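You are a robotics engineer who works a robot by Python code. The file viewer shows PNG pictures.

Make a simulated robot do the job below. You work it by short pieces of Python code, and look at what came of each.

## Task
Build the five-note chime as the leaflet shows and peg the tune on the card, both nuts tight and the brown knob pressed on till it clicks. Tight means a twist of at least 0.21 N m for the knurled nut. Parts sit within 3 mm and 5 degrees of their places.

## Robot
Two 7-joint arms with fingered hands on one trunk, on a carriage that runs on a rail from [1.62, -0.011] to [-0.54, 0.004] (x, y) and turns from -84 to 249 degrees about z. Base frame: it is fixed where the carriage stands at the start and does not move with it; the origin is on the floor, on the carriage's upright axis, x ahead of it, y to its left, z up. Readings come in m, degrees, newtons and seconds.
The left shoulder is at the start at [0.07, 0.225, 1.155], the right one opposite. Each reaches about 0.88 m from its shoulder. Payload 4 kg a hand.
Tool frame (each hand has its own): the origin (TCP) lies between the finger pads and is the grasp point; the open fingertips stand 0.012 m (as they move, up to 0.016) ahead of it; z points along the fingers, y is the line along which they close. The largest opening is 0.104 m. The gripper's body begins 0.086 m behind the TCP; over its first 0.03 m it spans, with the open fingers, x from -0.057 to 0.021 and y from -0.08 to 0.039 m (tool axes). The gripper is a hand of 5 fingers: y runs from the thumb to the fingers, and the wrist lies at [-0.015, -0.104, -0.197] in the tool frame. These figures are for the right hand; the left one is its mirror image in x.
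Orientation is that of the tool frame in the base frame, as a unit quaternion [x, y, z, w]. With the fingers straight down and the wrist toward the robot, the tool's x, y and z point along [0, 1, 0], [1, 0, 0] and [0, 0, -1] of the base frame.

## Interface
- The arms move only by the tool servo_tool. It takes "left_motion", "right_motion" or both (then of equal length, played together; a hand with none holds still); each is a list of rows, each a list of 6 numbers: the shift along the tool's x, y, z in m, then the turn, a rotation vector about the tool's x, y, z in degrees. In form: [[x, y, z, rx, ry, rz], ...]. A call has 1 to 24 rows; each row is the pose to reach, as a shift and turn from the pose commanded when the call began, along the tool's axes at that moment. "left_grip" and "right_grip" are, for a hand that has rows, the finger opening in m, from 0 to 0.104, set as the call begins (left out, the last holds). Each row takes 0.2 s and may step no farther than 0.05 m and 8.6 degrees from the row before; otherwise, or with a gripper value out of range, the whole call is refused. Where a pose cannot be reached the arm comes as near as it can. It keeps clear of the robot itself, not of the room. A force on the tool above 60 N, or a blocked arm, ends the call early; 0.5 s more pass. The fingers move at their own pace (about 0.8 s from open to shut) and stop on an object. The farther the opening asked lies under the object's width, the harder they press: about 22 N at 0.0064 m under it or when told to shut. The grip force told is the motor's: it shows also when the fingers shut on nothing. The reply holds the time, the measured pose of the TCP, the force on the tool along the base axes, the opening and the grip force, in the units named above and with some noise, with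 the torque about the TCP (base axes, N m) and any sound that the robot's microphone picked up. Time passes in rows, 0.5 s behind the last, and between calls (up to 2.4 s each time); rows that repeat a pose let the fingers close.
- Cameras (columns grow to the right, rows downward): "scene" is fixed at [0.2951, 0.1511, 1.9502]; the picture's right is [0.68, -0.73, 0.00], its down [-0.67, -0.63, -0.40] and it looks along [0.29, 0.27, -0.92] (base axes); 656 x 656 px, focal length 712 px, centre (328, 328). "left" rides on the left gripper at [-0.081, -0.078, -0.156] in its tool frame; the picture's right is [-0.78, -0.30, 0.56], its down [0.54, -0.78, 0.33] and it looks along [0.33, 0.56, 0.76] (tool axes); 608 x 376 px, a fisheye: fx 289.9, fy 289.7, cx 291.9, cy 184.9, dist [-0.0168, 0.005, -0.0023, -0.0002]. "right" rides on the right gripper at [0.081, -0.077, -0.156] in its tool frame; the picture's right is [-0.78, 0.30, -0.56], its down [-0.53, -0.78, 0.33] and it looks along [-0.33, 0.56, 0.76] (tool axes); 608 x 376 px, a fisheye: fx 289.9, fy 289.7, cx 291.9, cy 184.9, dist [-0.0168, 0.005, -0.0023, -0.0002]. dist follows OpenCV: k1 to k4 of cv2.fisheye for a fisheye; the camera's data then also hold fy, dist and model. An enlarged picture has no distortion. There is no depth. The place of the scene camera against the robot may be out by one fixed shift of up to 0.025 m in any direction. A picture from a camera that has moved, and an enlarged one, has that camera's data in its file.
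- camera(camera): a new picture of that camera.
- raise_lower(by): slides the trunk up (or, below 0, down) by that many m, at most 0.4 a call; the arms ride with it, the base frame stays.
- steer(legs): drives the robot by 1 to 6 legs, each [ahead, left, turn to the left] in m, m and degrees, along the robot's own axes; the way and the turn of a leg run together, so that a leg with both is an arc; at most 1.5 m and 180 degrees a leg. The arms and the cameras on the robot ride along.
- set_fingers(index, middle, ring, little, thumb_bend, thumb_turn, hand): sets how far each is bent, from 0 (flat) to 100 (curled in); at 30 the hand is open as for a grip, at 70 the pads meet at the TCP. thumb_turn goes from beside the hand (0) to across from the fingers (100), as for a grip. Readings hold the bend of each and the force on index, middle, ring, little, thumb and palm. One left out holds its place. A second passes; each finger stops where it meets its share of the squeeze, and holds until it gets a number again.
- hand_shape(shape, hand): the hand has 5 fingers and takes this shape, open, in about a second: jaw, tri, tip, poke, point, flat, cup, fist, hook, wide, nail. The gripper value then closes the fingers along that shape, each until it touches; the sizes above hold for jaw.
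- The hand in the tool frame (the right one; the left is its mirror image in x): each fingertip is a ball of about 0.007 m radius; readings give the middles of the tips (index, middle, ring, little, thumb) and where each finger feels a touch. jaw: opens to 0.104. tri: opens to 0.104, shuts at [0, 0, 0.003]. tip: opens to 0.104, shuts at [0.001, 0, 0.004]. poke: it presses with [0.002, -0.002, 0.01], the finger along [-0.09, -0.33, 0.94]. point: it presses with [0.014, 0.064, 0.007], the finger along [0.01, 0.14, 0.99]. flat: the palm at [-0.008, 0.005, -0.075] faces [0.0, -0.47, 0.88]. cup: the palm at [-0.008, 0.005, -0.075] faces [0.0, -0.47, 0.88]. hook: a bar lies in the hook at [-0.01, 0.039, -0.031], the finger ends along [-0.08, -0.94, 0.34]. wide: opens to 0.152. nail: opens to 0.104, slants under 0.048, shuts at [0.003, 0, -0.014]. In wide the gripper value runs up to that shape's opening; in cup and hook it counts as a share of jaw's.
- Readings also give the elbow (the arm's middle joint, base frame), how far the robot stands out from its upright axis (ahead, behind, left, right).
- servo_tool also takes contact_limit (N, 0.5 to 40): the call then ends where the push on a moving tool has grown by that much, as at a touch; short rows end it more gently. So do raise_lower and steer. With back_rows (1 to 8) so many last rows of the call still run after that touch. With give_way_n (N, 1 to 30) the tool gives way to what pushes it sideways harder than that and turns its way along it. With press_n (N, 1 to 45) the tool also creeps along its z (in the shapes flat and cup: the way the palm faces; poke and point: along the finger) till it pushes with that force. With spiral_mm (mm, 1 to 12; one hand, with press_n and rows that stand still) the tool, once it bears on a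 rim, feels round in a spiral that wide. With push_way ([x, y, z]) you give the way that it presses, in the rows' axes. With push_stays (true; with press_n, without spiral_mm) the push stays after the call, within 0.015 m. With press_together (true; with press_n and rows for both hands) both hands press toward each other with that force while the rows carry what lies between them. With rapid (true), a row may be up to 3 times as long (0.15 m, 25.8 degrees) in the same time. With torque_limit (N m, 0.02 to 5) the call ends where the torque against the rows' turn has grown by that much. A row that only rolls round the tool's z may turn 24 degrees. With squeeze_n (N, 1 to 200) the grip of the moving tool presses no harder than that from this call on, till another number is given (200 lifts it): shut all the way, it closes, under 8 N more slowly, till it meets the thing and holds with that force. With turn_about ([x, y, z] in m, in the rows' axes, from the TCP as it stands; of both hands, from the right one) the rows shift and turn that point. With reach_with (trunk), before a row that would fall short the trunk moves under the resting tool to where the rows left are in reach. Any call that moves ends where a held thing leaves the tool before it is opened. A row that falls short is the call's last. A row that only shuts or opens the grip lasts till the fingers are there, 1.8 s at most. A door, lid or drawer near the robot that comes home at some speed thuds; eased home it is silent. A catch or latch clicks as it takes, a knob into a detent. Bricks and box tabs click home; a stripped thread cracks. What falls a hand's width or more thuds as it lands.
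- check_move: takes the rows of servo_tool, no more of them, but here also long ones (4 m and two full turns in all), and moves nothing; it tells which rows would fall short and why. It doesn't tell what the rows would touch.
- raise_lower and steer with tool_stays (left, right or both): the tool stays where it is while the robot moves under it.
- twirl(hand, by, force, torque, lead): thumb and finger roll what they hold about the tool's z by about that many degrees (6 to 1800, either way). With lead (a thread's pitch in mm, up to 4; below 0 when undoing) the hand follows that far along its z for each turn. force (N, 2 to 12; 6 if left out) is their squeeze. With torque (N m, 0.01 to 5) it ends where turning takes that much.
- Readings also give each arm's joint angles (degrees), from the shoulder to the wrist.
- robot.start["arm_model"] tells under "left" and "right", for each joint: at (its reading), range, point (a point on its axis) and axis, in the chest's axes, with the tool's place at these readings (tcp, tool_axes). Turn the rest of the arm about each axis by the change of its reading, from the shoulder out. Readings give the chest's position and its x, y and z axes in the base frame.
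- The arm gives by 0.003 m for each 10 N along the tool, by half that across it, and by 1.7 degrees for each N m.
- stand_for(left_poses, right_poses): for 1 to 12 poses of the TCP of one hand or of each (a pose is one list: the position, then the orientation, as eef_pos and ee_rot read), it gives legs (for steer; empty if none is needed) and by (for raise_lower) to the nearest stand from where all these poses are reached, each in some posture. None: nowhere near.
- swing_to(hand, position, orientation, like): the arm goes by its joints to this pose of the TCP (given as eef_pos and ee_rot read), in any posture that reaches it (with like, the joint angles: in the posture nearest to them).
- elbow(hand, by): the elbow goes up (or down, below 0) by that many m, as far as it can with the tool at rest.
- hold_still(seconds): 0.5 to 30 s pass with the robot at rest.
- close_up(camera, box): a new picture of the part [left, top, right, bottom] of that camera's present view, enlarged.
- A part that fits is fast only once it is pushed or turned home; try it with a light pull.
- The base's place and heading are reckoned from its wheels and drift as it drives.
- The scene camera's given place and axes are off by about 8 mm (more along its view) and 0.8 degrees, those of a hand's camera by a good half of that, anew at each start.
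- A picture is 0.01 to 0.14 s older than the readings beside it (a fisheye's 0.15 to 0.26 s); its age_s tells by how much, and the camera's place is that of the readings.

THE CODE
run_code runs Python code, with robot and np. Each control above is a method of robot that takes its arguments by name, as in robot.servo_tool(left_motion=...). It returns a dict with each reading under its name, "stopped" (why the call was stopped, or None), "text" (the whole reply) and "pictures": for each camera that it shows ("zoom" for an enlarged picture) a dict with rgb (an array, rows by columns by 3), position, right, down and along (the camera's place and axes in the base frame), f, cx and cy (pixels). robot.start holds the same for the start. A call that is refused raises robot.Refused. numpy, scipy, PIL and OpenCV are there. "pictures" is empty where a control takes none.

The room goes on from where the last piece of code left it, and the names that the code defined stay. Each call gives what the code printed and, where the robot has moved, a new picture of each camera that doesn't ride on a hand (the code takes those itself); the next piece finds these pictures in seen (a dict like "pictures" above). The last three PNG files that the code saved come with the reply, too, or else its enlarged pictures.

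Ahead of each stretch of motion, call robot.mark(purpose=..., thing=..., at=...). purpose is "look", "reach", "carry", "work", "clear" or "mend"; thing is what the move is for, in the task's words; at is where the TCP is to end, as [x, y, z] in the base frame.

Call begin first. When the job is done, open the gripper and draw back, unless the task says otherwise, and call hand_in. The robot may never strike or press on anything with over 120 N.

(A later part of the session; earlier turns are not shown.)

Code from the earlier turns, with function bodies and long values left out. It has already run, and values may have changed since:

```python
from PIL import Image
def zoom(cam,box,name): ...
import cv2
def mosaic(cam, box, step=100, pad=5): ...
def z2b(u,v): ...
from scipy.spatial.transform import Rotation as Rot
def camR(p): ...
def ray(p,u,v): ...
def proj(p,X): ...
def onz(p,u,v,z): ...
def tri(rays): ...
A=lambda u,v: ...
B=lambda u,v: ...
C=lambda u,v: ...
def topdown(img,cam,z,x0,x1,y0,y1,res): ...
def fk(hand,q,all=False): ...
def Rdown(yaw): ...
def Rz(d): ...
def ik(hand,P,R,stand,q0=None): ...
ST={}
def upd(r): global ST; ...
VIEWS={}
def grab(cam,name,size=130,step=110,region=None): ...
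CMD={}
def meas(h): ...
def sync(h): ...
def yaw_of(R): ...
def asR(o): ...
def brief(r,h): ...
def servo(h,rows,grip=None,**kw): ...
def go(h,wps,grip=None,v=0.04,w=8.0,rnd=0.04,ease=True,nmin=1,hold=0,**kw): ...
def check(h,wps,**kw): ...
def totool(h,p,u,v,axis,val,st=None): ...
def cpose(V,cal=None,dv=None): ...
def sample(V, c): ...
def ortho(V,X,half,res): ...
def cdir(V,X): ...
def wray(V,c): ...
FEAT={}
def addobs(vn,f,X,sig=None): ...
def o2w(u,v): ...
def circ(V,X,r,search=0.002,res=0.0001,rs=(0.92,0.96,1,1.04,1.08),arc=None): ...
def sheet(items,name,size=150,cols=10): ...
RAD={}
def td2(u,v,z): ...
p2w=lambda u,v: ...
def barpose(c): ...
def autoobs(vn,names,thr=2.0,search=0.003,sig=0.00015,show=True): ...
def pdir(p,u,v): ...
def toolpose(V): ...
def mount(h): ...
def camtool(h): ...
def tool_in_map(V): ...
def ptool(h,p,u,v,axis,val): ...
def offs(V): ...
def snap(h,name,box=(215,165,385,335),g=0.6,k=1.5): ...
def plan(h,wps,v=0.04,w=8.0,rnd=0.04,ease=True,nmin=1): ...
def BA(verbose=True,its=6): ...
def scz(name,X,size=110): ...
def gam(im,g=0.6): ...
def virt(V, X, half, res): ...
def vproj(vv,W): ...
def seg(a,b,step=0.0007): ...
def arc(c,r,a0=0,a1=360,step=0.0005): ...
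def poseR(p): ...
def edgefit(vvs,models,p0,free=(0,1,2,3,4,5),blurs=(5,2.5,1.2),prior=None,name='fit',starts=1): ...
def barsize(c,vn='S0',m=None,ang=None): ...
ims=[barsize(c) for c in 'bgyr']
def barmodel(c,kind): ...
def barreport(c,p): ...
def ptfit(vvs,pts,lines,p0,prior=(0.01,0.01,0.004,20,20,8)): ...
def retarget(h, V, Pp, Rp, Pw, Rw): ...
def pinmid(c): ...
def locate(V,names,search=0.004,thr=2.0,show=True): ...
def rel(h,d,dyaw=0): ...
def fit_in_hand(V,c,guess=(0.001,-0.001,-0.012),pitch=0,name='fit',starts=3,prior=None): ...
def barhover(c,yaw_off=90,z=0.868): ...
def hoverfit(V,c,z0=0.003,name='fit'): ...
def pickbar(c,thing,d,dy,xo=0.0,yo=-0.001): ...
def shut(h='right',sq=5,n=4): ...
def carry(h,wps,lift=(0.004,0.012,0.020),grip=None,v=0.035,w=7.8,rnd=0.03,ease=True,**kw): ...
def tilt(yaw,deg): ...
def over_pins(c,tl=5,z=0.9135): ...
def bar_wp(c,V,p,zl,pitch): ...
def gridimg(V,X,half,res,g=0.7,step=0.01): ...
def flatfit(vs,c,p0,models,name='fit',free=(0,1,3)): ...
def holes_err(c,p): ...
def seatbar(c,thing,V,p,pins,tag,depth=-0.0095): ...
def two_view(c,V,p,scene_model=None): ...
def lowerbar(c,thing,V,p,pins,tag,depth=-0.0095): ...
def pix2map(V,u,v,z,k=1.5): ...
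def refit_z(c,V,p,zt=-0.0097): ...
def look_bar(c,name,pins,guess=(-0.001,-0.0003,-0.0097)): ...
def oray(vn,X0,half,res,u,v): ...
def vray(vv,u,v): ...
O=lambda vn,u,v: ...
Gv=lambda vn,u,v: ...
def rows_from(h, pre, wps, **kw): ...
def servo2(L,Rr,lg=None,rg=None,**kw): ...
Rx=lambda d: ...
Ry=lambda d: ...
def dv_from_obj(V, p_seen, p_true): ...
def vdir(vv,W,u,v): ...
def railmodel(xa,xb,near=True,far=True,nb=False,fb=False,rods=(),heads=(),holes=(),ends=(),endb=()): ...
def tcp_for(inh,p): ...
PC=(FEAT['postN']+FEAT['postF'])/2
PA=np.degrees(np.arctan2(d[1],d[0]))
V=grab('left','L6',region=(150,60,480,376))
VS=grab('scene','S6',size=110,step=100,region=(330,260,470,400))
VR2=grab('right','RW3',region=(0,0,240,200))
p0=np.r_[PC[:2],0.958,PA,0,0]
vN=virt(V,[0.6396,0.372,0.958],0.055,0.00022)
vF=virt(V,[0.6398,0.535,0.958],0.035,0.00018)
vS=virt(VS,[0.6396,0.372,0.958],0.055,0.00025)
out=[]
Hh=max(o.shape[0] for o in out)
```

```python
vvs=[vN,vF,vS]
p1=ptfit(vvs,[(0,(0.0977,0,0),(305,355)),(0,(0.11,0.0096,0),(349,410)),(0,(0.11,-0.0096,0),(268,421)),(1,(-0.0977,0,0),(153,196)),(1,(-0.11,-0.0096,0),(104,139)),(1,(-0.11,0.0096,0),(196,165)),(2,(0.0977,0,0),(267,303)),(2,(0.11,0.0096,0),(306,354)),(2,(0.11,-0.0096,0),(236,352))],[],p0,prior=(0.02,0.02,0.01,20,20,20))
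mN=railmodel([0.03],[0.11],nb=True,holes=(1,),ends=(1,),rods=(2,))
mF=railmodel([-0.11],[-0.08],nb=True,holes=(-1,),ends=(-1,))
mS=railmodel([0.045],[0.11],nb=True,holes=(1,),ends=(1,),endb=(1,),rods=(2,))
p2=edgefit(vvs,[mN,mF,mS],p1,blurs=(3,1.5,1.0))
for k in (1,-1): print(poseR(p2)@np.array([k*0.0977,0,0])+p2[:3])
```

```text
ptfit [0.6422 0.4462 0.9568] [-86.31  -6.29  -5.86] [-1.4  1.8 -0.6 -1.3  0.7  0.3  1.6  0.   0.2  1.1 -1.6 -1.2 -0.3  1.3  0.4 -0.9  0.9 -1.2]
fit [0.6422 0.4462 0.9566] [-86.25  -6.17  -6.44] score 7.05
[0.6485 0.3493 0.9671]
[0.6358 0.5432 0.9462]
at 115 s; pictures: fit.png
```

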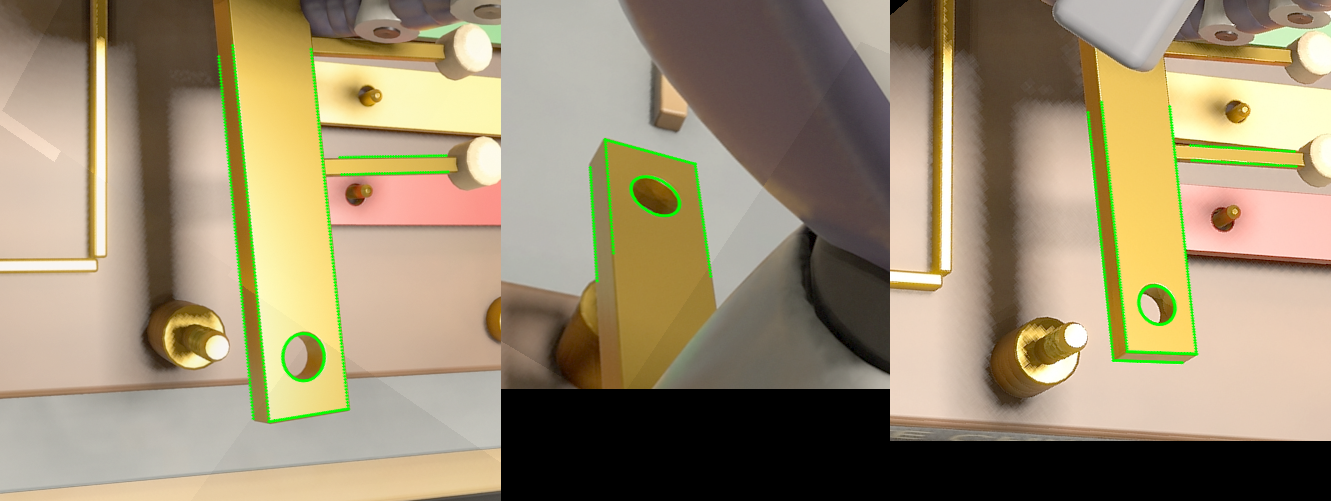

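```python
locate(VR2,['postF','pinwL','pinwR','pinbL','pinbR'],search=0.005)
vR=virt(VR2,[0.6398,0.535,0.94],0.04,0.0002)
im=gam(vR['img']).copy()
m=railmodel([-0.11],[-0.05],fb=True,holes=(-1,),ends=(-1,),endb=(-1,),rods=(-2,),heads=(-2,))
for u,v in vproj(vR,m[:,:3]@poseR(p2).T+p2[:3]): cv2.circle(im,(int(u*16),int(v*16)),8,(0,255,0),-1,cv2.LINE_AA,4)
Image.fromarray(im).resize((802,802),Image.LANCZOS).save('fit.png')
Pn,Rn=retarget('left',V,p2[:3],poseR(p2),np.r_[PC[:2],0.9445],Rz(PA))
print(CMD['left'][0],Pn); print(Rn, yaw_of(Rn)); print(CMD['left'][1])
print({k:v for k,v in ST.items() if 'left' in k or 'finger' in k})
```

```text
locate {'postF': 0.03, 'pinwL': 0.07, 'pinwR': 0.04, 'pinbL': 0.05, 'pinbR': 0.04} dv [-0.2  2.1 -0.3] [ 0.07 -0.01  0.05]
[0.6398 0.4342 0.9592] [0.6363 0.4327 0.9456]
[[ 0.1371  0.9899 -0.0363]
 [ 0.9904 -0.1363  0.0223]
 [ 0.0171 -0.039  -0.9991]] -7.841557683112767
[[ 0.0712  0.9872 -0.1429]
 [ 0.9921 -0.085  -0.0927]
 [-0.1036 -0.1351 -0.9854]]
{'left_eef_pos': [0.6403, 0.4352, 0.9602], 'left_ee_rot': [0.731, 0.677, -0.085, -0.013], 'left_ft_force': [-0.4, -0.4, -4.0], 'left_torque': [-0.01, 0.04, -0.02], 'left_opening': 0.0157, 'left_grasp_force': 13.8, 'left_shape': 'fingers', 'left_bend': [62.0, 92.0, 70.0, 92.0, 70.0, 100.0], 'left_finger forces': [10.4, 0.0, 3.8, 0.0, 13.5, 0.0], 'left_fingertips': [[-0.0056, 0.0165, 0.0038], [0.0096, -0.0138, -0.0429], [0.0286, 0.0114, -0.0034], [0.0327, -0.0153, -0.0542], [-0.0021, -0.0123, 0.0048]], 'left_touch': [[-0.0067, 0.0131, 0.0039], None, [0.031, 0.0079, 0.0038], None, [-0.001, -0.0075, 0.0052]], 'left_joint angles': [47.2, 13.9, -63.3, 90.3, 68.6, -79.1, -31.9], 'left_elbow': [0.2966, 0.3099, 1.1212], 'right_finger forces': [0.1, 0.0, 0.0, 0.1, 0.0, 0.0], 'right_fingertips': [[0.0019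, 0.0201, -0.0144], [-0.0083, -0.0033, -0.0475], [-0.0252, -0.0075, -0.0541], [-0.0363, -0.0095, -0.0622], [0.003, -0.0216, -0.0147]], "left joints allow a turn about the tool's z of": [140.0, -110.0], 'trunk travel left (down, up)': [-0.835, 0.105]}
at 115 s; pictures: sh.png, fit.png
```

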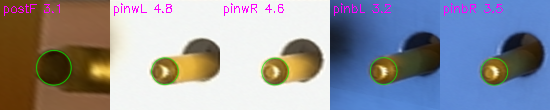

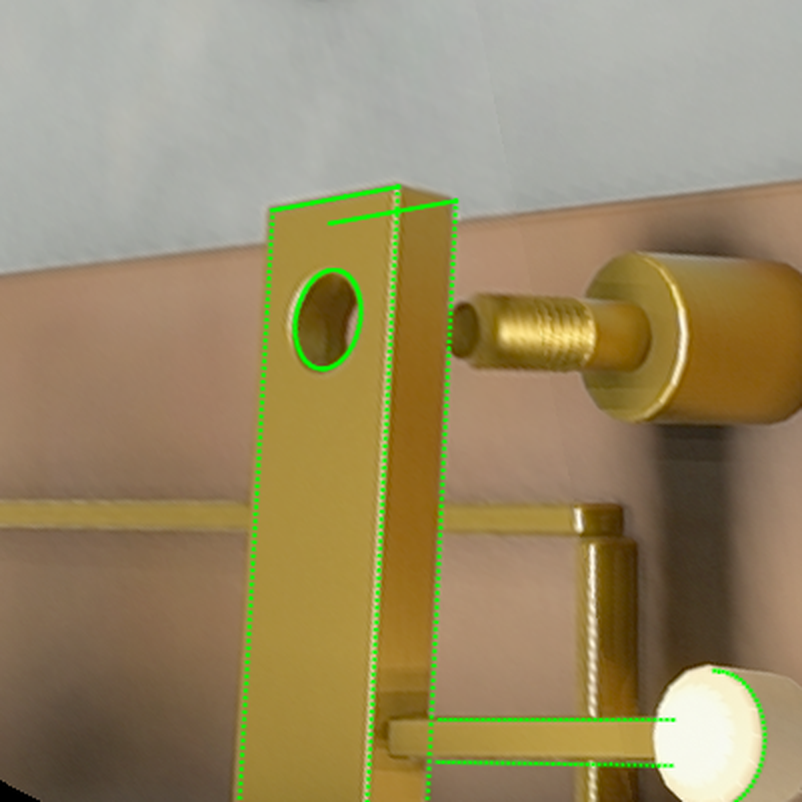

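```python
robot.mark(purpose='carry',thing='hammer rail',at=[float(x) for x in Pn-np.array([0,0,0.025])])
r=go('left',[(Pn,Rn)],v=0.012,w=3.5,ease=True,contact_limit=5)
def railfit(p0,name):
    global V,VS,VR2
    V=grab('left',name,region=(150,90,450,376))
    locate(V,['postN','pinrL','pinrR','pinyL','pinyR','pingR'],show=False)
    VR2=grab('right','RW4',region=(0,0,130,130)); VR2['dv']=VIEWS['RW3']['dv']
    VS=grab('scene','S7',size=110,step=100,region=(340,280,450,390)); VS['dv']=VIEWS['S6']['dv']
    z=p0[2]
    vvs=[virt(V,[0.6396,0.372,z],0.05,0.00022),virt(V,[0.6398,0.535,z],0.03,0.00018),virt(VS,[0.6396,0.362,z],0.04,0.00025),virt(VR2,[0.6398,0.535,z],0.03,0.0002)]
    mR=railmodel([-0.11],[-0.07],fb=True,holes=(-1,),ends=(-1,))
    p=edgefit(vvs,[mN,mF,mS,mR],p0,blurs=(6,3,1.5,1.0),starts=3)
    for k,f in ((1,'postN'),(-1,'postF')): print(f,np.round((poseR(p)@np.array([k*0.0977,0,-0.008])+p[:3]-FEAT[f])*1000,1))
    return p
p3=railfit(np.r_[PC[:2],0.9445,PA,0,0],'L7')
```

```text
t116.9 left pos [0.6362 0.4336 0.9473] yaw -7.93 tilt [1.44 2.01] F [-0.1, 1.0, -2.6] T [-0.01, 0.03, 0.0] open 0.0157 gf 13.7 ff [10.5, 0.0, 3.8, 0.0, 13.6, 0.0] stop: None
   extra {'left_touch': [[-0.0071, 0.0127, 0.0035], None, [0.0304, 0.0082, 0.0039], None, [-0.0013, -0.0074, 0.0052]], "left joints allow a turn about the tool's z of": [150.0, -120.0]}
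L7 9 tiles 16.5s [0.5549 0.3596 1.1028]
locate {'postN': 4.42, 'pinrL': 0.2, 'pinrR': 0.06, 'pinyL': 0.22, 'pinyR': 0.05, 'pingR': 0.15} dv [ 0.6 -1.1  0.2] [-0.01  0.08  0.28]
RW4 1 tiles 3.3s [0.8947 0.5252 1.114 ]
S7 1 tiles 2.6s [0.2951 0.1511 1.9502]
fit [0.6391 0.4439 0.9452] [-90.06  -0.01  -0.69] score 6.96
postN [-0.6 -1.2  5.2]
postF [-0.7 -0.6  5. ]
at 117 s; pictures: scene, fit.png
```

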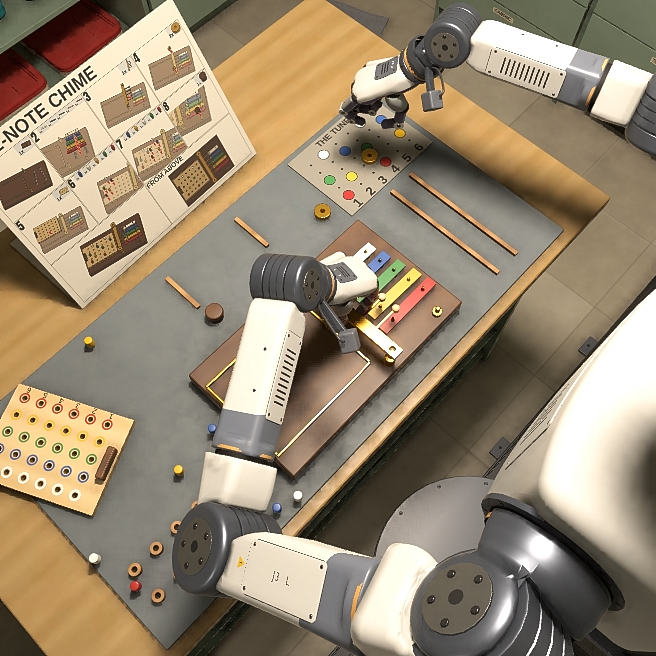

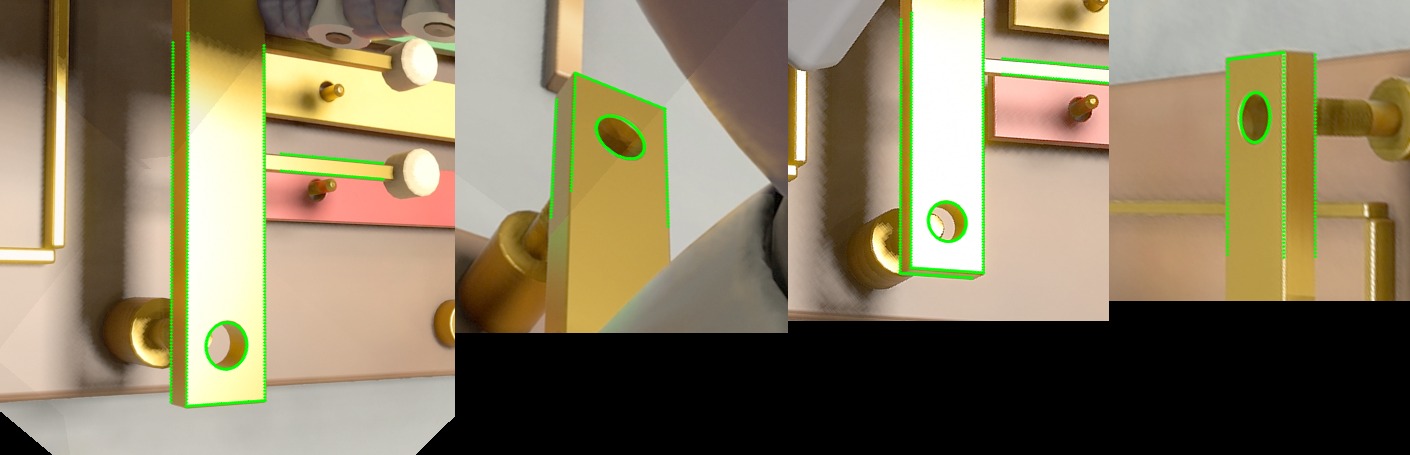

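```python
Pa,Ra=retarget('left',V,p3[:3],poseR(p3),np.r_[PC[:2],0.9415],Rz(PA))
Pb=Pa+np.array([0,0,-0.0245])
robot.mark(purpose='carry',thing='hammer rail',at=[float(x) for x in Pb])
P0,R0=CMD['left']
def row(h,P,R):
    P0,R0=CMD[h]; return np.r_[R0.T@(np.array(P)-P0),Rot.from_matrix(R0.T@asR(R)).as_rotvec(degrees=True)]
rows=[row('left',Pa+np.array([0,0,0.0015]),Ra)]+[row('left',Pa+np.array([0,0,-z]),Ra) for z in (0.0005,0.003,0.0065,0.0105,0.0145,0.018,0.0205,0.0225,0.0235,0.0245)]
r=servo('left',rows,contact_limit=5)
print(r['text'][-400:])
snap('left','t',[250,90,470,300]) if False else None
z=robot.close_up(camera='left',box=[260,110,480,330])
z=robot.close_up(camera='right',box=[0,0,130,130])
```

```text
t119.4 left pos [0.637  0.4343 0.9206] yaw -7.94 tilt [1.39 1.37] F [-0.8, -0.3, -0.2] T [0.0, -0.04, -0.04] open 0.0157 gf 14.8 ff [10.0, 0.1, 4.5, 0.0, 14.4, 0.0] stop: None
   extra {'left_touch': [[-0.0068, 0.0134, 0.0035], None, [0.0299, 0.0076, 0.004], None, [-0.0012, -0.0077, 0.0052]], "left joints allow a turn about the tool's z of": [150.0, -120.0]}
 48.7, -42.8, 75.7, 73.7, -54.1, -23.2]
right_elbow: [1.0603, 0.2444, 1.1737]
left joints allow a turn about the tool's z of: [150.0, -120.0]
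trunk travel left (down, up): [-0.835, 0.105]
robot x, y, heading: [0.5971, -0.0025, 91.5]
stands out: [0.683, 0.228, 1.36, 1.248]
chest position: [0.5968, -0.004, 1.3412]
chest axes: [[-0.0289, 0.9996, 0.0], [-0.9996, -0.0289, -0.0001], [-0.0001, 0.0, 1.0]]
at 119 s; pictures: scene, 549_zoom.png, 550_zoom.png
```

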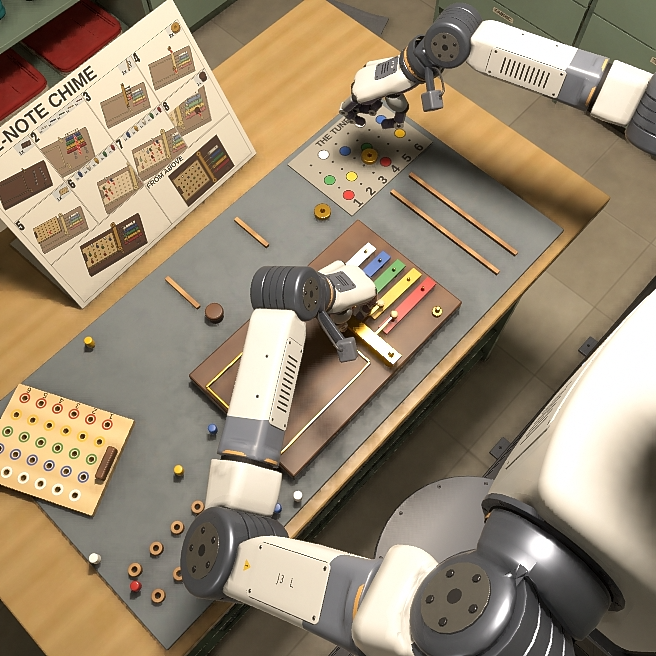

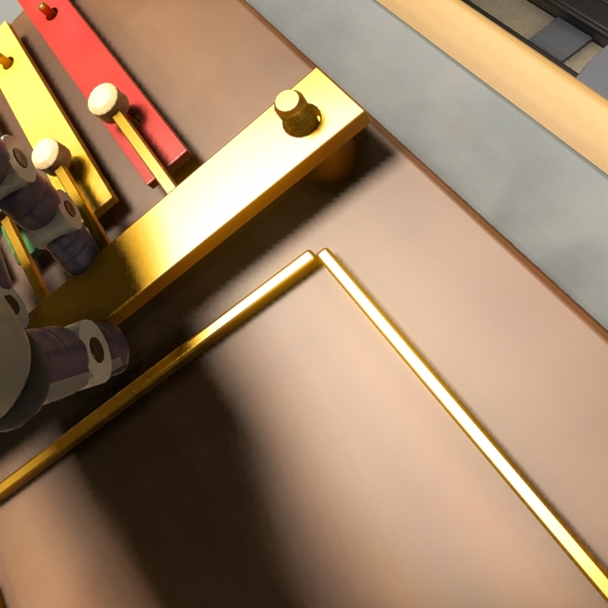

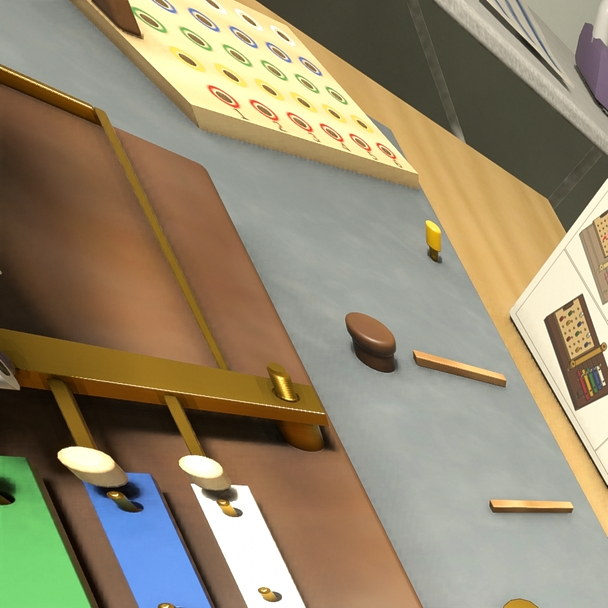

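```python
robot.mark(purpose='clear',thing='hammer rail',at=[0.637,0.434,0.97])
r=upd(robot.set_fingers(index=56,ring=61,thumb_bend=60,hand='left')); brief(r,'left'); print(r['left_fingertips'])
VR=grab('right','RW5',region=(120,90,330,330))
locate(VR,[k for k in FEAT if k[0]=='c' and len(k)==3],search=0.004)
VS=grab('scene','S8',size=110,step=100,region=(290,110,400,240)); VS['dv']=VIEWS['S6']['dv']
print(FEAT['nutA'],FEAT['nutB'],RAD['nutA'])
ims=[gam(virt(v_,FEAT[f]-np.array([0,0,0.006]),0.025,0.00012)['img']) for f in ('nutA','nutB') for v_ in (VR,VS)]
Image.fromarray(np.hstack(ims)).save('n.png')
```

```text
t120.7 left pos [0.637  0.4348 0.9201] yaw -7.69 tilt [1.23 1.38] F [0.4, 1.0, 1.4] T [0.0, -0.01, 0.02] open 0.0323 gf 0.3 ff [0.8, 0.0, 0.0, 0.0, 0.0, 0.1] stop: None
   extra {'left_mean force': [0.13, 0.56, 0.37], 'left_touch': [[-0.0138, 0.0238, 0.0035], None, None, None, None], 'right_mean force': [-0.19, 0.0, -0.07]}
[[-0.0069, 0.021, 0.0046], [0.0096, -0.0138, -0.0429], [0.0275, 0.0209, -0.0027], [0.0327, -0.0153, -0.0542], [0.0032, -0.0259, 0.0044]]
RW5 4 tiles 7.4s [0.8947 0.5251 1.114 ]
locate {'c13': 0.03, 'c40': 0.02, 'c00': 0.06, 'c01': 0.05, 'c10': 0.04, 'c11': 0.05, 'c12': 0.04, 'c14': 0.06, 'c20': 0.05, 'c21': 0.28, 'c22': 0.03, 'c24': 0.06, 'c30': 0.03, 'c31': 0.02, 'c34': 0.61, 'c43': 0.01, 'c44': 0.03} dv [-0.1  2.2 -0.1] [ 0.1  -0.06  0.06]
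S8 2 tiles 3.2s [0.2951 0.1511 1.9502]
Traceback (most recent call last):
  File "code96", line 6, in <module>
    print(FEAT['nutA'],FEAT['nutB'],RAD['nutA'])
                                    ~~~^^^^^^^^
KeyError: 'nutA'
at 121 s; pictures: scene, sh.png
```

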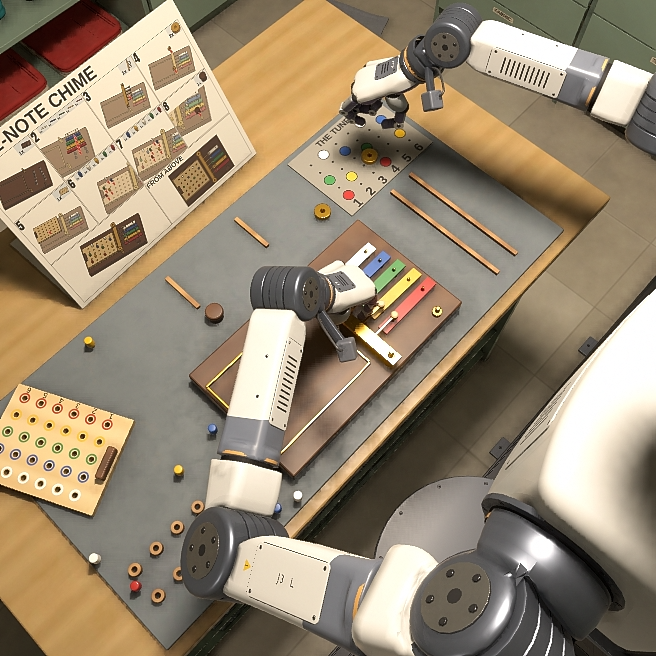

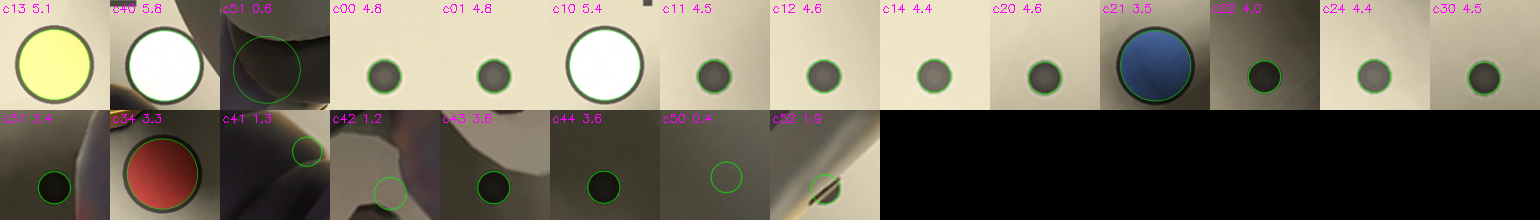

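```python
ims=[gam(virt(v_,FEAT[f]-np.array([0,0,0.006]),0.025,0.00014)['img']) for f in ('nutA','nutB') for v_ in (VR,VS)]
Image.fromarray(np.hstack(ims)).save('n.png')
VB=grab('scene','S9',size=110,step=100,region=(0,370,150,530)); VB['dv']=VIEWS['S6']['dv']
vb=virt(VB,[0.232,0.56,0.88],0.06,0.0002)
Image.fromarray(gam(vb['img'])).save('b.png')
z=robot.close_up(camera='right',box=[10,0,80,50])['pictures']['zoom']; Image.fromarray(gam(z['rgb'])).save('c.png')
```

```text
S9 4 tiles 6.1s [0.2951 0.1511 1.9502]
at 121 s; pictures: n.png, b.png, c.png
```

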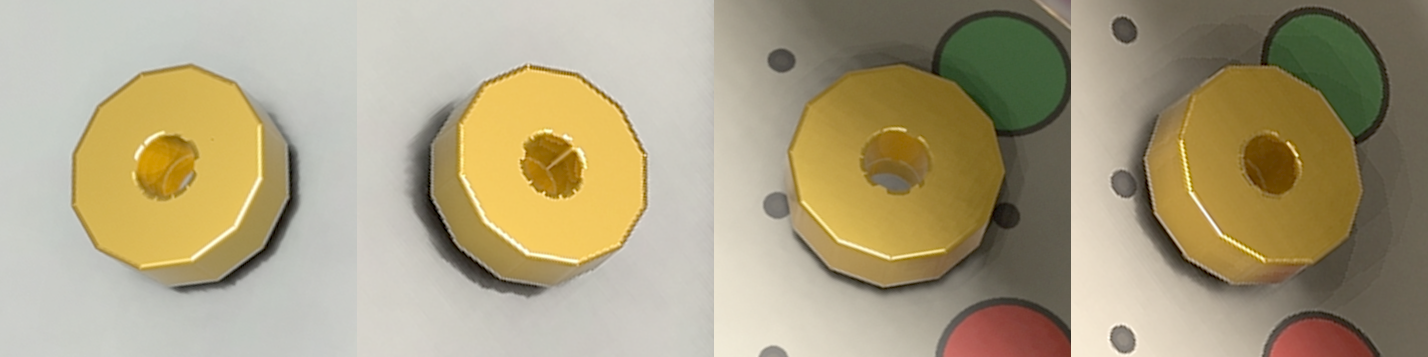

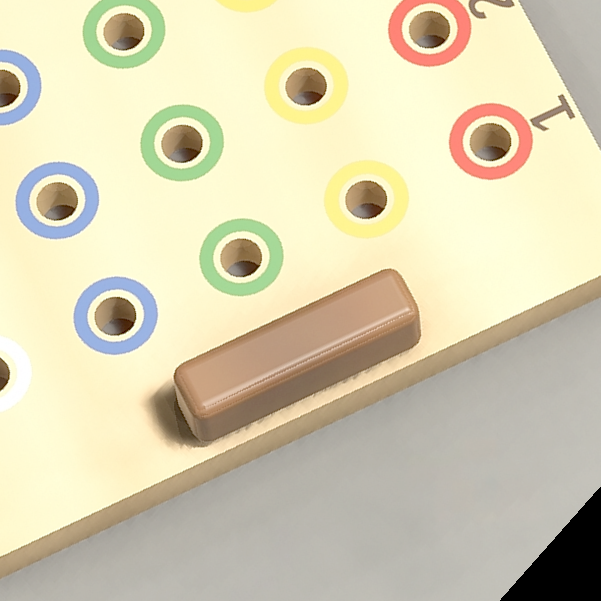

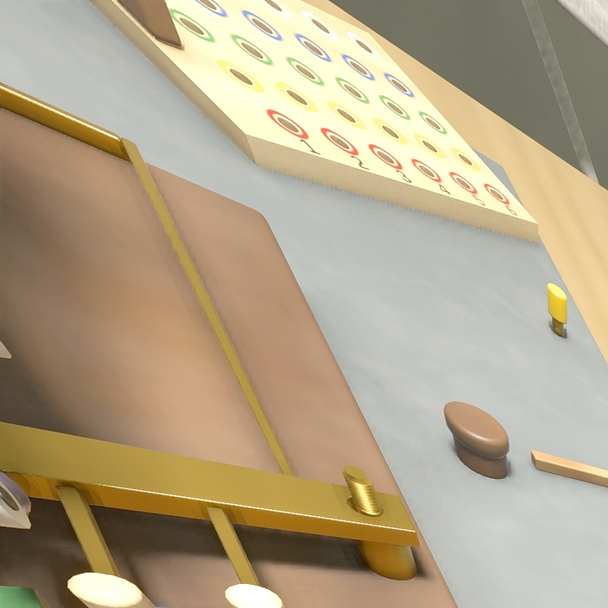

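```python
def nutmodel(R=0.0148,z=0.0,ks=range(12),hole=True):
    m=[]
    for k in ks:
        a,b=np.radians(30*k-15),np.radians(30*k+15)   # flats face the multiples of 30 degrees
        A_=np.array([R*np.cos(a),R*np.sin(a),z]);B_=np.array([R*np.cos(b),R*np.sin(b),z])
        m.append(seg(A_+0.08*(B_-A_),B_-0.08*(B_-A_),step=0.0004))
    if hole: m.append(arc((0,0,z),0.0048,step=0.0005))
    return np.vstack(m)
NUT={}
for f in ('nutA','nutB'):
    vvs=[virt(v_,FEAT[f]-np.array([0,0,0.004]),0.022,0.00012) for v_ in (VR,VS)]
    for a0 in (0,10,20):
        for R_ in (0.0147,):
            q=edgefit(vvs,[nutmodel(R_)]*2,np.r_[FEAT[f],a0,0,0],free=(0,1,2,3),blurs=(5,2.5,1.2),name=f)
    NUT[f]=q
```

```text
fit [0.7765 0.6226 0.8734] [-0.12  0.    0.  ] score 6.17
fit [0.7765 0.6227 0.8734] [-0.07  0.    0.  ] score 6.17
fit [0.7765 0.6227 0.8733] [30.3  0.   0. ] score 6.18
fit [0.9193 0.6409 0.8772] [12.37  0.    0.  ] score 4.65
fit [0.9193 0.6409 0.8772] [12.35  0.    0.  ] score 4.65
fit [0.9193 0.6409 0.8772] [12.37  0.    0.  ] score 4.65
at 121 s; pictures: nutA.png, nutB.png
```

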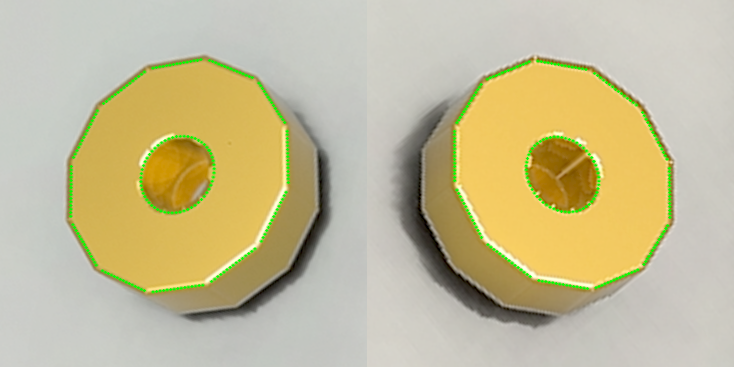

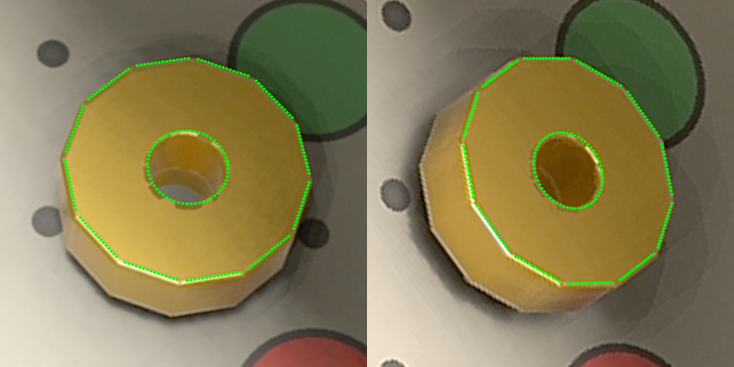

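```python
robot.mark(purpose='reach',thing='knurled nut',at=[0.919,0.639,0.876])
r=upd(robot.hand_shape(shape='tip',hand='right')); brief(r,'right'); print(r['right_fingertips'])
Pm,Rm=tool_in_map(VR); print(Pm,CMD['right'][0],yaw_of(Rm),yaw_of(CMD['right'][1]),Rm[:,2])
print(check('left',[((0.62,0.44,0.98),-5),((0.235,0.55,0.975),115.7)]))
```

```text
t121.6 right pos [0.9156 0.6328 0.9586] yaw 124.66 tilt [-0.32  0.26] F [-0.3, 0.6, 0.2] T [-0.02, -0.01, -0.04] open 0.0937 gf 0.1 ff [0.0, 0.0, 0.1, 0.0, 0.1, 0.0] stop: None
   extra {'left_touch': [[-0.0134, 0.0278, 0.0029], None, None, None, None]}
[[0.0001, 0.0554, 0.0028], [-0.0083, -0.0033, -0.0475], [-0.0252, -0.0075, -0.0541], [-0.0363, -0.0095, -0.0622], [0.0004, -0.0566, 0.0026]]
[0.9174 0.6364 0.9584] [0.915 0.635 0.96 ] 124.71981408305085 125.00000000000001 [-0.005  -0.0031 -1.    ]
20 every row is in reach
left fingertips at the last pose, as now bent (base frame): [[0.23, 0.576, 0.971], [0.234, 0.534, 1.018], [0.203, 0.556, 0.975], [0.213, 0.523, 1.029], [0.242, 0.531, 0.972]]
None
at 122 s; pictures: scene
```

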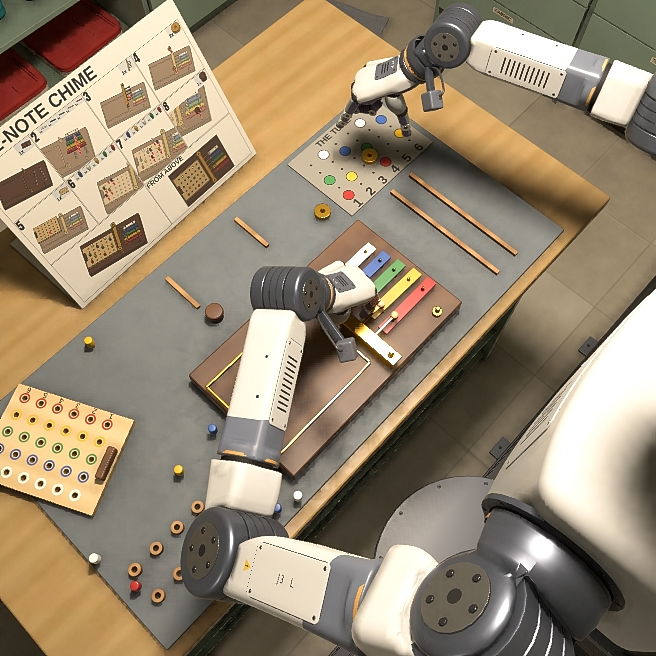

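```python
robot.mark(purpose='reach',thing='knurled nut',at=[0.917,0.639,0.877])
L=rows_from('left',(0.004,0.013,0.028),[((0.61,0.44,0.99),-2),((0.237,0.545,0.985),115.7)],v=0.042,w=8.3,rnd=0.03,ease='go')
L=[np.array(x)+np.array([0.0012,0,0,0,0,0]) for x in L]
Rr=rows_from('right',(),[((0.9169,0.6394,0.915),132.4),((0.9169,0.6394,0.8775),132.4)],v=0.012,w=3,rnd=0.02,ease=True)
print(len(L),len(Rr))
Rr=[np.zeros(6)]*(len(L)-len(Rr))+Rr
r=servo2(L,Rr,rg=0.044)
print(r['right_fingertips'])
VR=grab('right','RN1',region=(190,130,400,340))
locate(VR,[k for k in FEAT if k[0]=='c' and len(k)==3],search=0.004,thr=2.8)
Pm,Rm=tool_in_map(VR); print(Pm,CMD['right'][0],yaw_of(Rm))
vv=virt(VR,NUT['nutB'][:3]-np.array([0,0,0.004]),0.035,0.0001)
q=edgefit([vv],[nutmodel(0.015)],NUT['nutB'],free=(0,1,3),name='nut')
print('nut in tool',Rm.T@(q[:3]-Pm))
```

```text
21 11
t126.3 left pos [0.2388 0.5477 0.9847] yaw 115.77 tilt [-0.31 -0.19] F [-0.1, -0.1, 0.3] T [0.0, -0.01, -0.03] open 0.0322 gf 0.0 ff [0.0, 0.2, 0.0, 0.0, 0.1, 0.0] stop: None
   extra {"left joints allow a turn about the tool's z of": [210.0, -50.0], "right joints allow a turn about the tool's z of": [160.0, -40.0]}
t126.3 right pos [0.9163 0.6395 0.8753] yaw 132.09 tilt [-0.42  0.45] F [0.0, 0.1, -0.4] T [0.01, -0.01, 0.01] open 0.0428 gf 0.0 ff [0.1, 0.1, 0.0, 0.1, 0.1, 0.0] stop: None
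   extra {"left joints allow a turn about the tool's z of": [210.0, -50.0], "right joints allow a turn about the tool's z of": [160.0, -40.0]}
[[0.0004, 0.0288, 0.0035], [-0.0089, -0.0041, -0.0462], [-0.0252, -0.0075, -0.0541], [-0.0363, -0.0095, -0.0622], [0.0009, -0.0298, 0.0034]]
RN1 4 tiles 7.7s [0.9114 0.5297 1.0314]
locate {'c13': 0.04, 'c51': 0.04, 'c00': 0.01, 'c01': 0.02, 'c10': 0.11, 'c11': 0.03, 'c12': 0.02, 'c14': 0.02, 'c24': 0.05, 'c44': 0.05, 'c50': 0.01, 'c52': 0.02} dv [-0.5  0.9 -0. ] [ 0.07  0.02 -0.04]
[0.9186 0.6415 0.8756] [0.9169 0.6394 0.8775] 132.1970893419122
fit [0.9191 0.6407 0.8772] [11.81  0.    0.  ] score 4.20
nut in tool [ 0.0002 -0.0009 -0.0015]
at 126 s; pictures: scene, sh.png, nut.png
```

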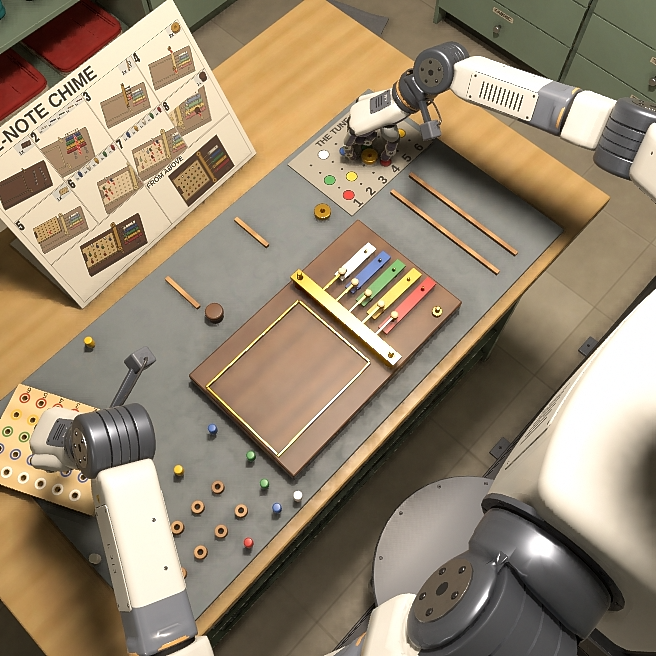

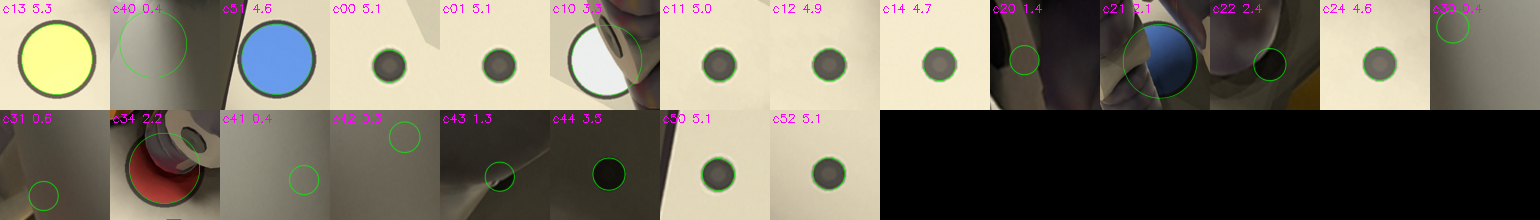

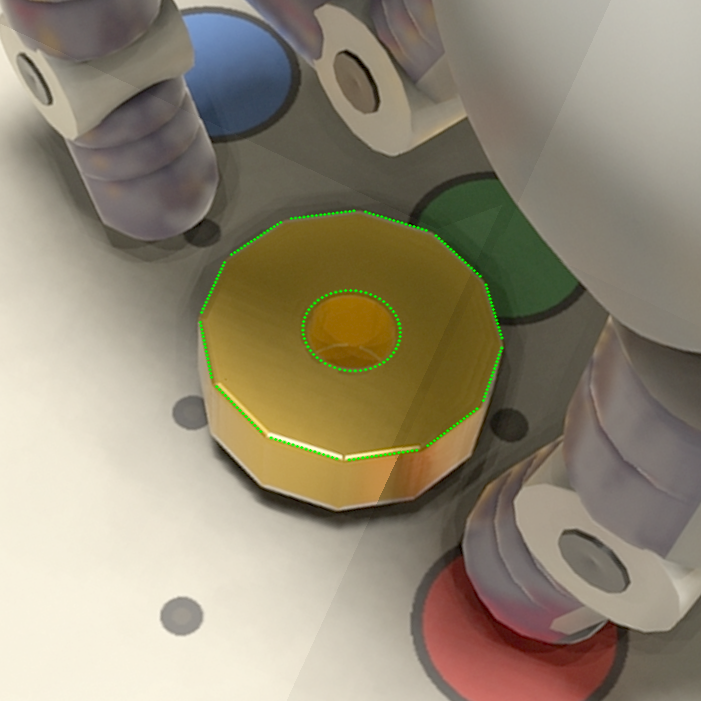

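```python
robot.mark(purpose='reach',thing='knurled nut',at=[0.917,0.639,0.877])
r=servo('right',[[0,0,0,0,0,0]]*3,grip=0.02,squeeze_n=12)
print(r['right_fingertips'])
tgt=np.array([FEAT['postF'][0]-0.0015,FEAT['postF'][1]-0.0012,0.952])
check('right',[((0.9,0.635,0.95),134),(tgt+np.array([0.03,0.01,0.02]),148),(tgt,150)])
```

```text
t128.3 right pos [0.9162 0.6393 0.8754] yaw 132.09 tilt [-0.42  0.45] F [0.1, 0.6, 0.4] T [0.01, -0.02, -0.02] open 0.0231 gf 11.2 ff [10.8, 0.0, 0.0, 0.0, 10.8, 0.0] stop: None
   extra {'left_mean force': [0.01, 0.05, 0.03], 'right_mean force': [-0.08, 0.18, -0.19], 'right_touch': [[-0.0004, 0.0126, 0.0039], None, None, None, [0.0008, -0.014, 0.0031]], "right joints allow a turn about the tool's z of": [160.0, -40.0]}
[[-0.0002, 0.0168, 0.0037], [-0.0075, -0.0039, -0.0561], [-0.0251, -0.0056, -0.0638], [-0.0365, -0.007, -0.0685], [0.0, -0.0201, 0.0029]]
13 every row is in reach
right fingertips at the last pose, as now bent (base frame): [[0.624, 0.55, 0.948], [0.647, 0.547, 1.008], [0.657, 0.561, 1.016], [0.663, 0.57, 1.021], [0.656, 0.532, 0.949]]
at 128 s; pictures: scene
```

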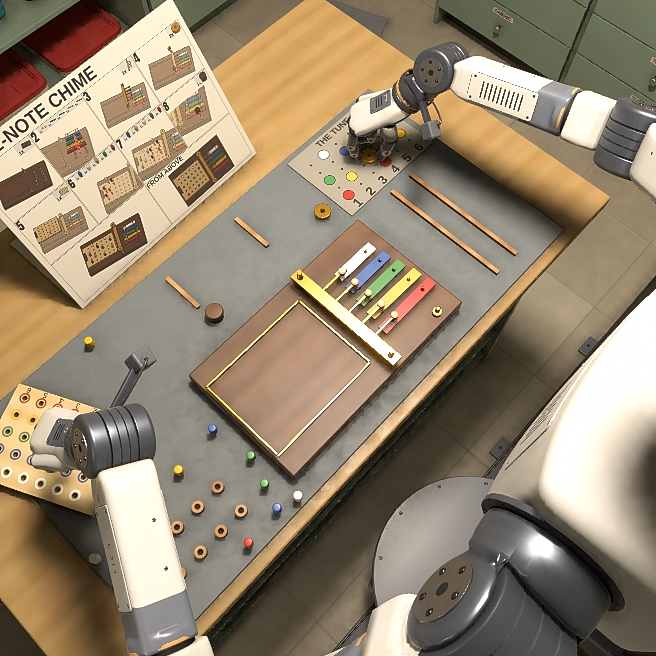

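```python
VR=grab('right','RN2',region=(190,130,400,340))
locate(VR,['c13','c51','c00','c01','c11','c12','c14','c24','c44','c50','c52'],search=0.004,thr=2.8,show=False)
Pm,Rm=tool_in_map(VR)
vv=virt(VR,NUT['nutB'][:3]-np.array([0,0,0.004]),0.03,0.0001)
q=edgefit([vv],[nutmodel(0.015)],NUT['nutB'],free=(0,1,3),name='nut0')
nin=(Rm.T@(q[:3]-Pm),Rm.T@poseR(q)); print('nut in tool',nin[0])
off=Rdown(150)@nin[0]
tgt=np.array([FEAT['postF'][0]-0.0015-off[0],FEAT['postF'][1]-0.0012-off[1],0.9515])
robot.mark(purpose='carry',thing='knurled nut',at=[float(x) for x in tgt])
r=carry('right',[((0.88,0.63,0.95),135),(tgt+np.array([0.03,0.01,0.02]),148),(tgt,150)],lift=(0.004,0.012,0.024),v=0.04)
for c in ['right']:
    p_=robot.camera(camera=c)['pictures'][c]
    im=Image.fromarray(gam(p_['rgb'])); im=im.resize((im.width*2,im.height*2),Image.LANCZOS); im.save(c+'.png')
```

```text
RN2 4 tiles 6.9s [0.9113 0.5295 1.0314]
locate {'c13': 0.03, 'c51': 0.03, 'c00': 0.02, 'c01': 0.03, 'c11': 0.02, 'c12': 0.01, 'c14': 0.01, 'c24': 0.05, 'c44': 0.04, 'c50': 0.01, 'c52': 0.02} dv [-0.3  1.4 -0.4] [ 0.02  0.   -0.02]
fit [0.9188 0.6415 0.8772] [9.74 0.   0.  ] score 3.26
nut in tool [ 0.0001 -0.0002 -0.0019]
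t131.8 right pos [0.639  0.5427 0.9515] yaw 150.00 tilt [-0.17  0.3 ] F [0.4, -0.1, 0.9] T [0.01, 0.0, 0.01] open 0.0222 gf 8.7 ff [10.6, 0.0, 0.1, 0.1, 10.5, 0.0] stop: None
   extra {'right_touch': [[-0.0008, 0.013, 0.0031], None, None, None, [0.001, -0.0147, 0.003]], "right joints allow a turn about the tool's z of": [120.0, -160.0]}
at 132 s; pictures: scene, nut0.png, right.png
```

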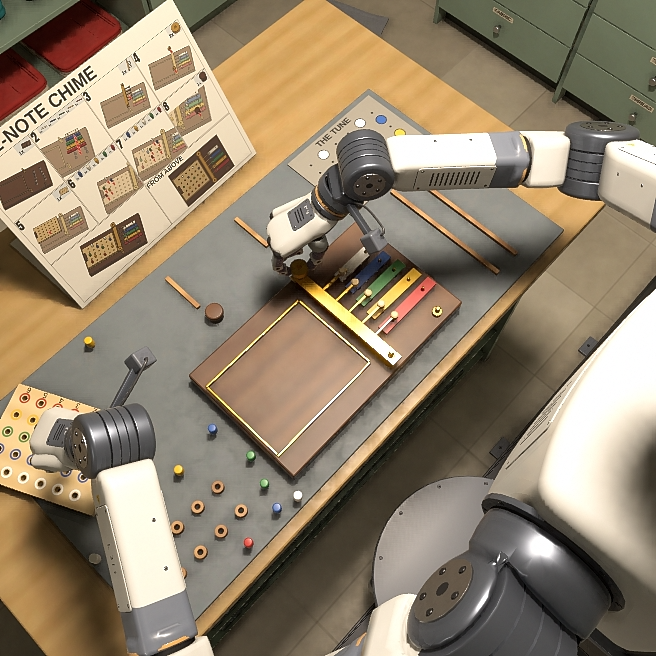

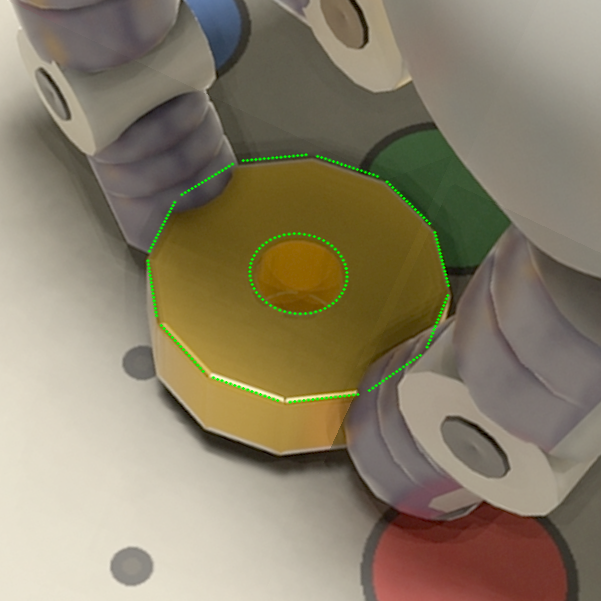

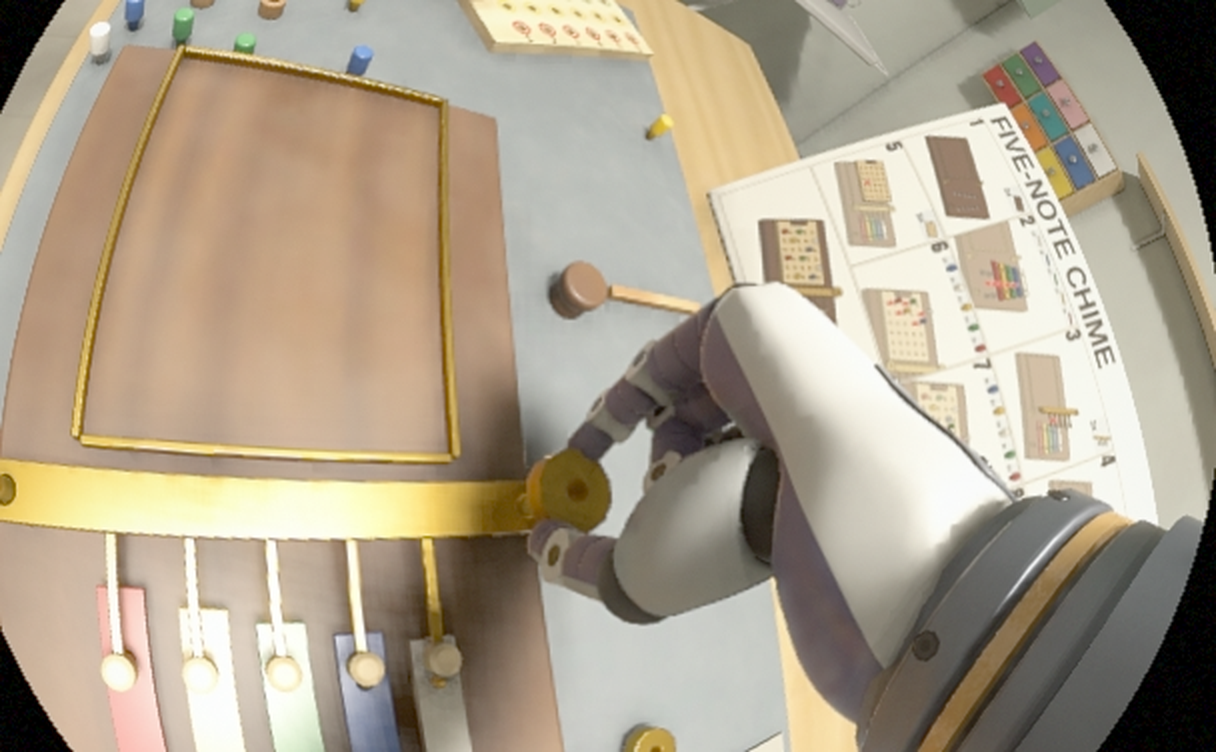

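```python
print({k:FEAT[k] for k in ('fNE','fNW','fSE','fSW')})
VR=grab('right','RN3',region=(0,0,350,376))
VS=grab('scene','S10',size=110,step=100,region=(190,210,420,480)); VS['dv']=VIEWS['S6']['dv']
p_=robot.camera(camera='left')['pictures']['left']
im=Image.fromarray(gam(p_['rgb'])); im=im.resize((im.width*2,im.height*2),Image.LANCZOS); im.save('left.png')
X=FEAT['postF']+np.array([0,0,0.008])
Image.fromarray(np.hstack([gam(virt(v_,X,0.035,0.00012)['img']) for v_ in (VR,VS)])).save('n.png')
```

```text
{'fNE': array([0.6163, 0.5217, 0.8958]), 'fNW': array([0.4142, 0.5224, 0.8945]), 'fSE': array([0.6161, 0.3675, 0.8959]), 'fSW': array([0.4139, 0.3673, 0.8946])}
RN3 12 tiles 18.1s [0.6671 0.4339 1.1077]
S10 9 tiles 11.4s [0.2951 0.1511 1.9502]
at 132 s; pictures: left.png, n.png
```

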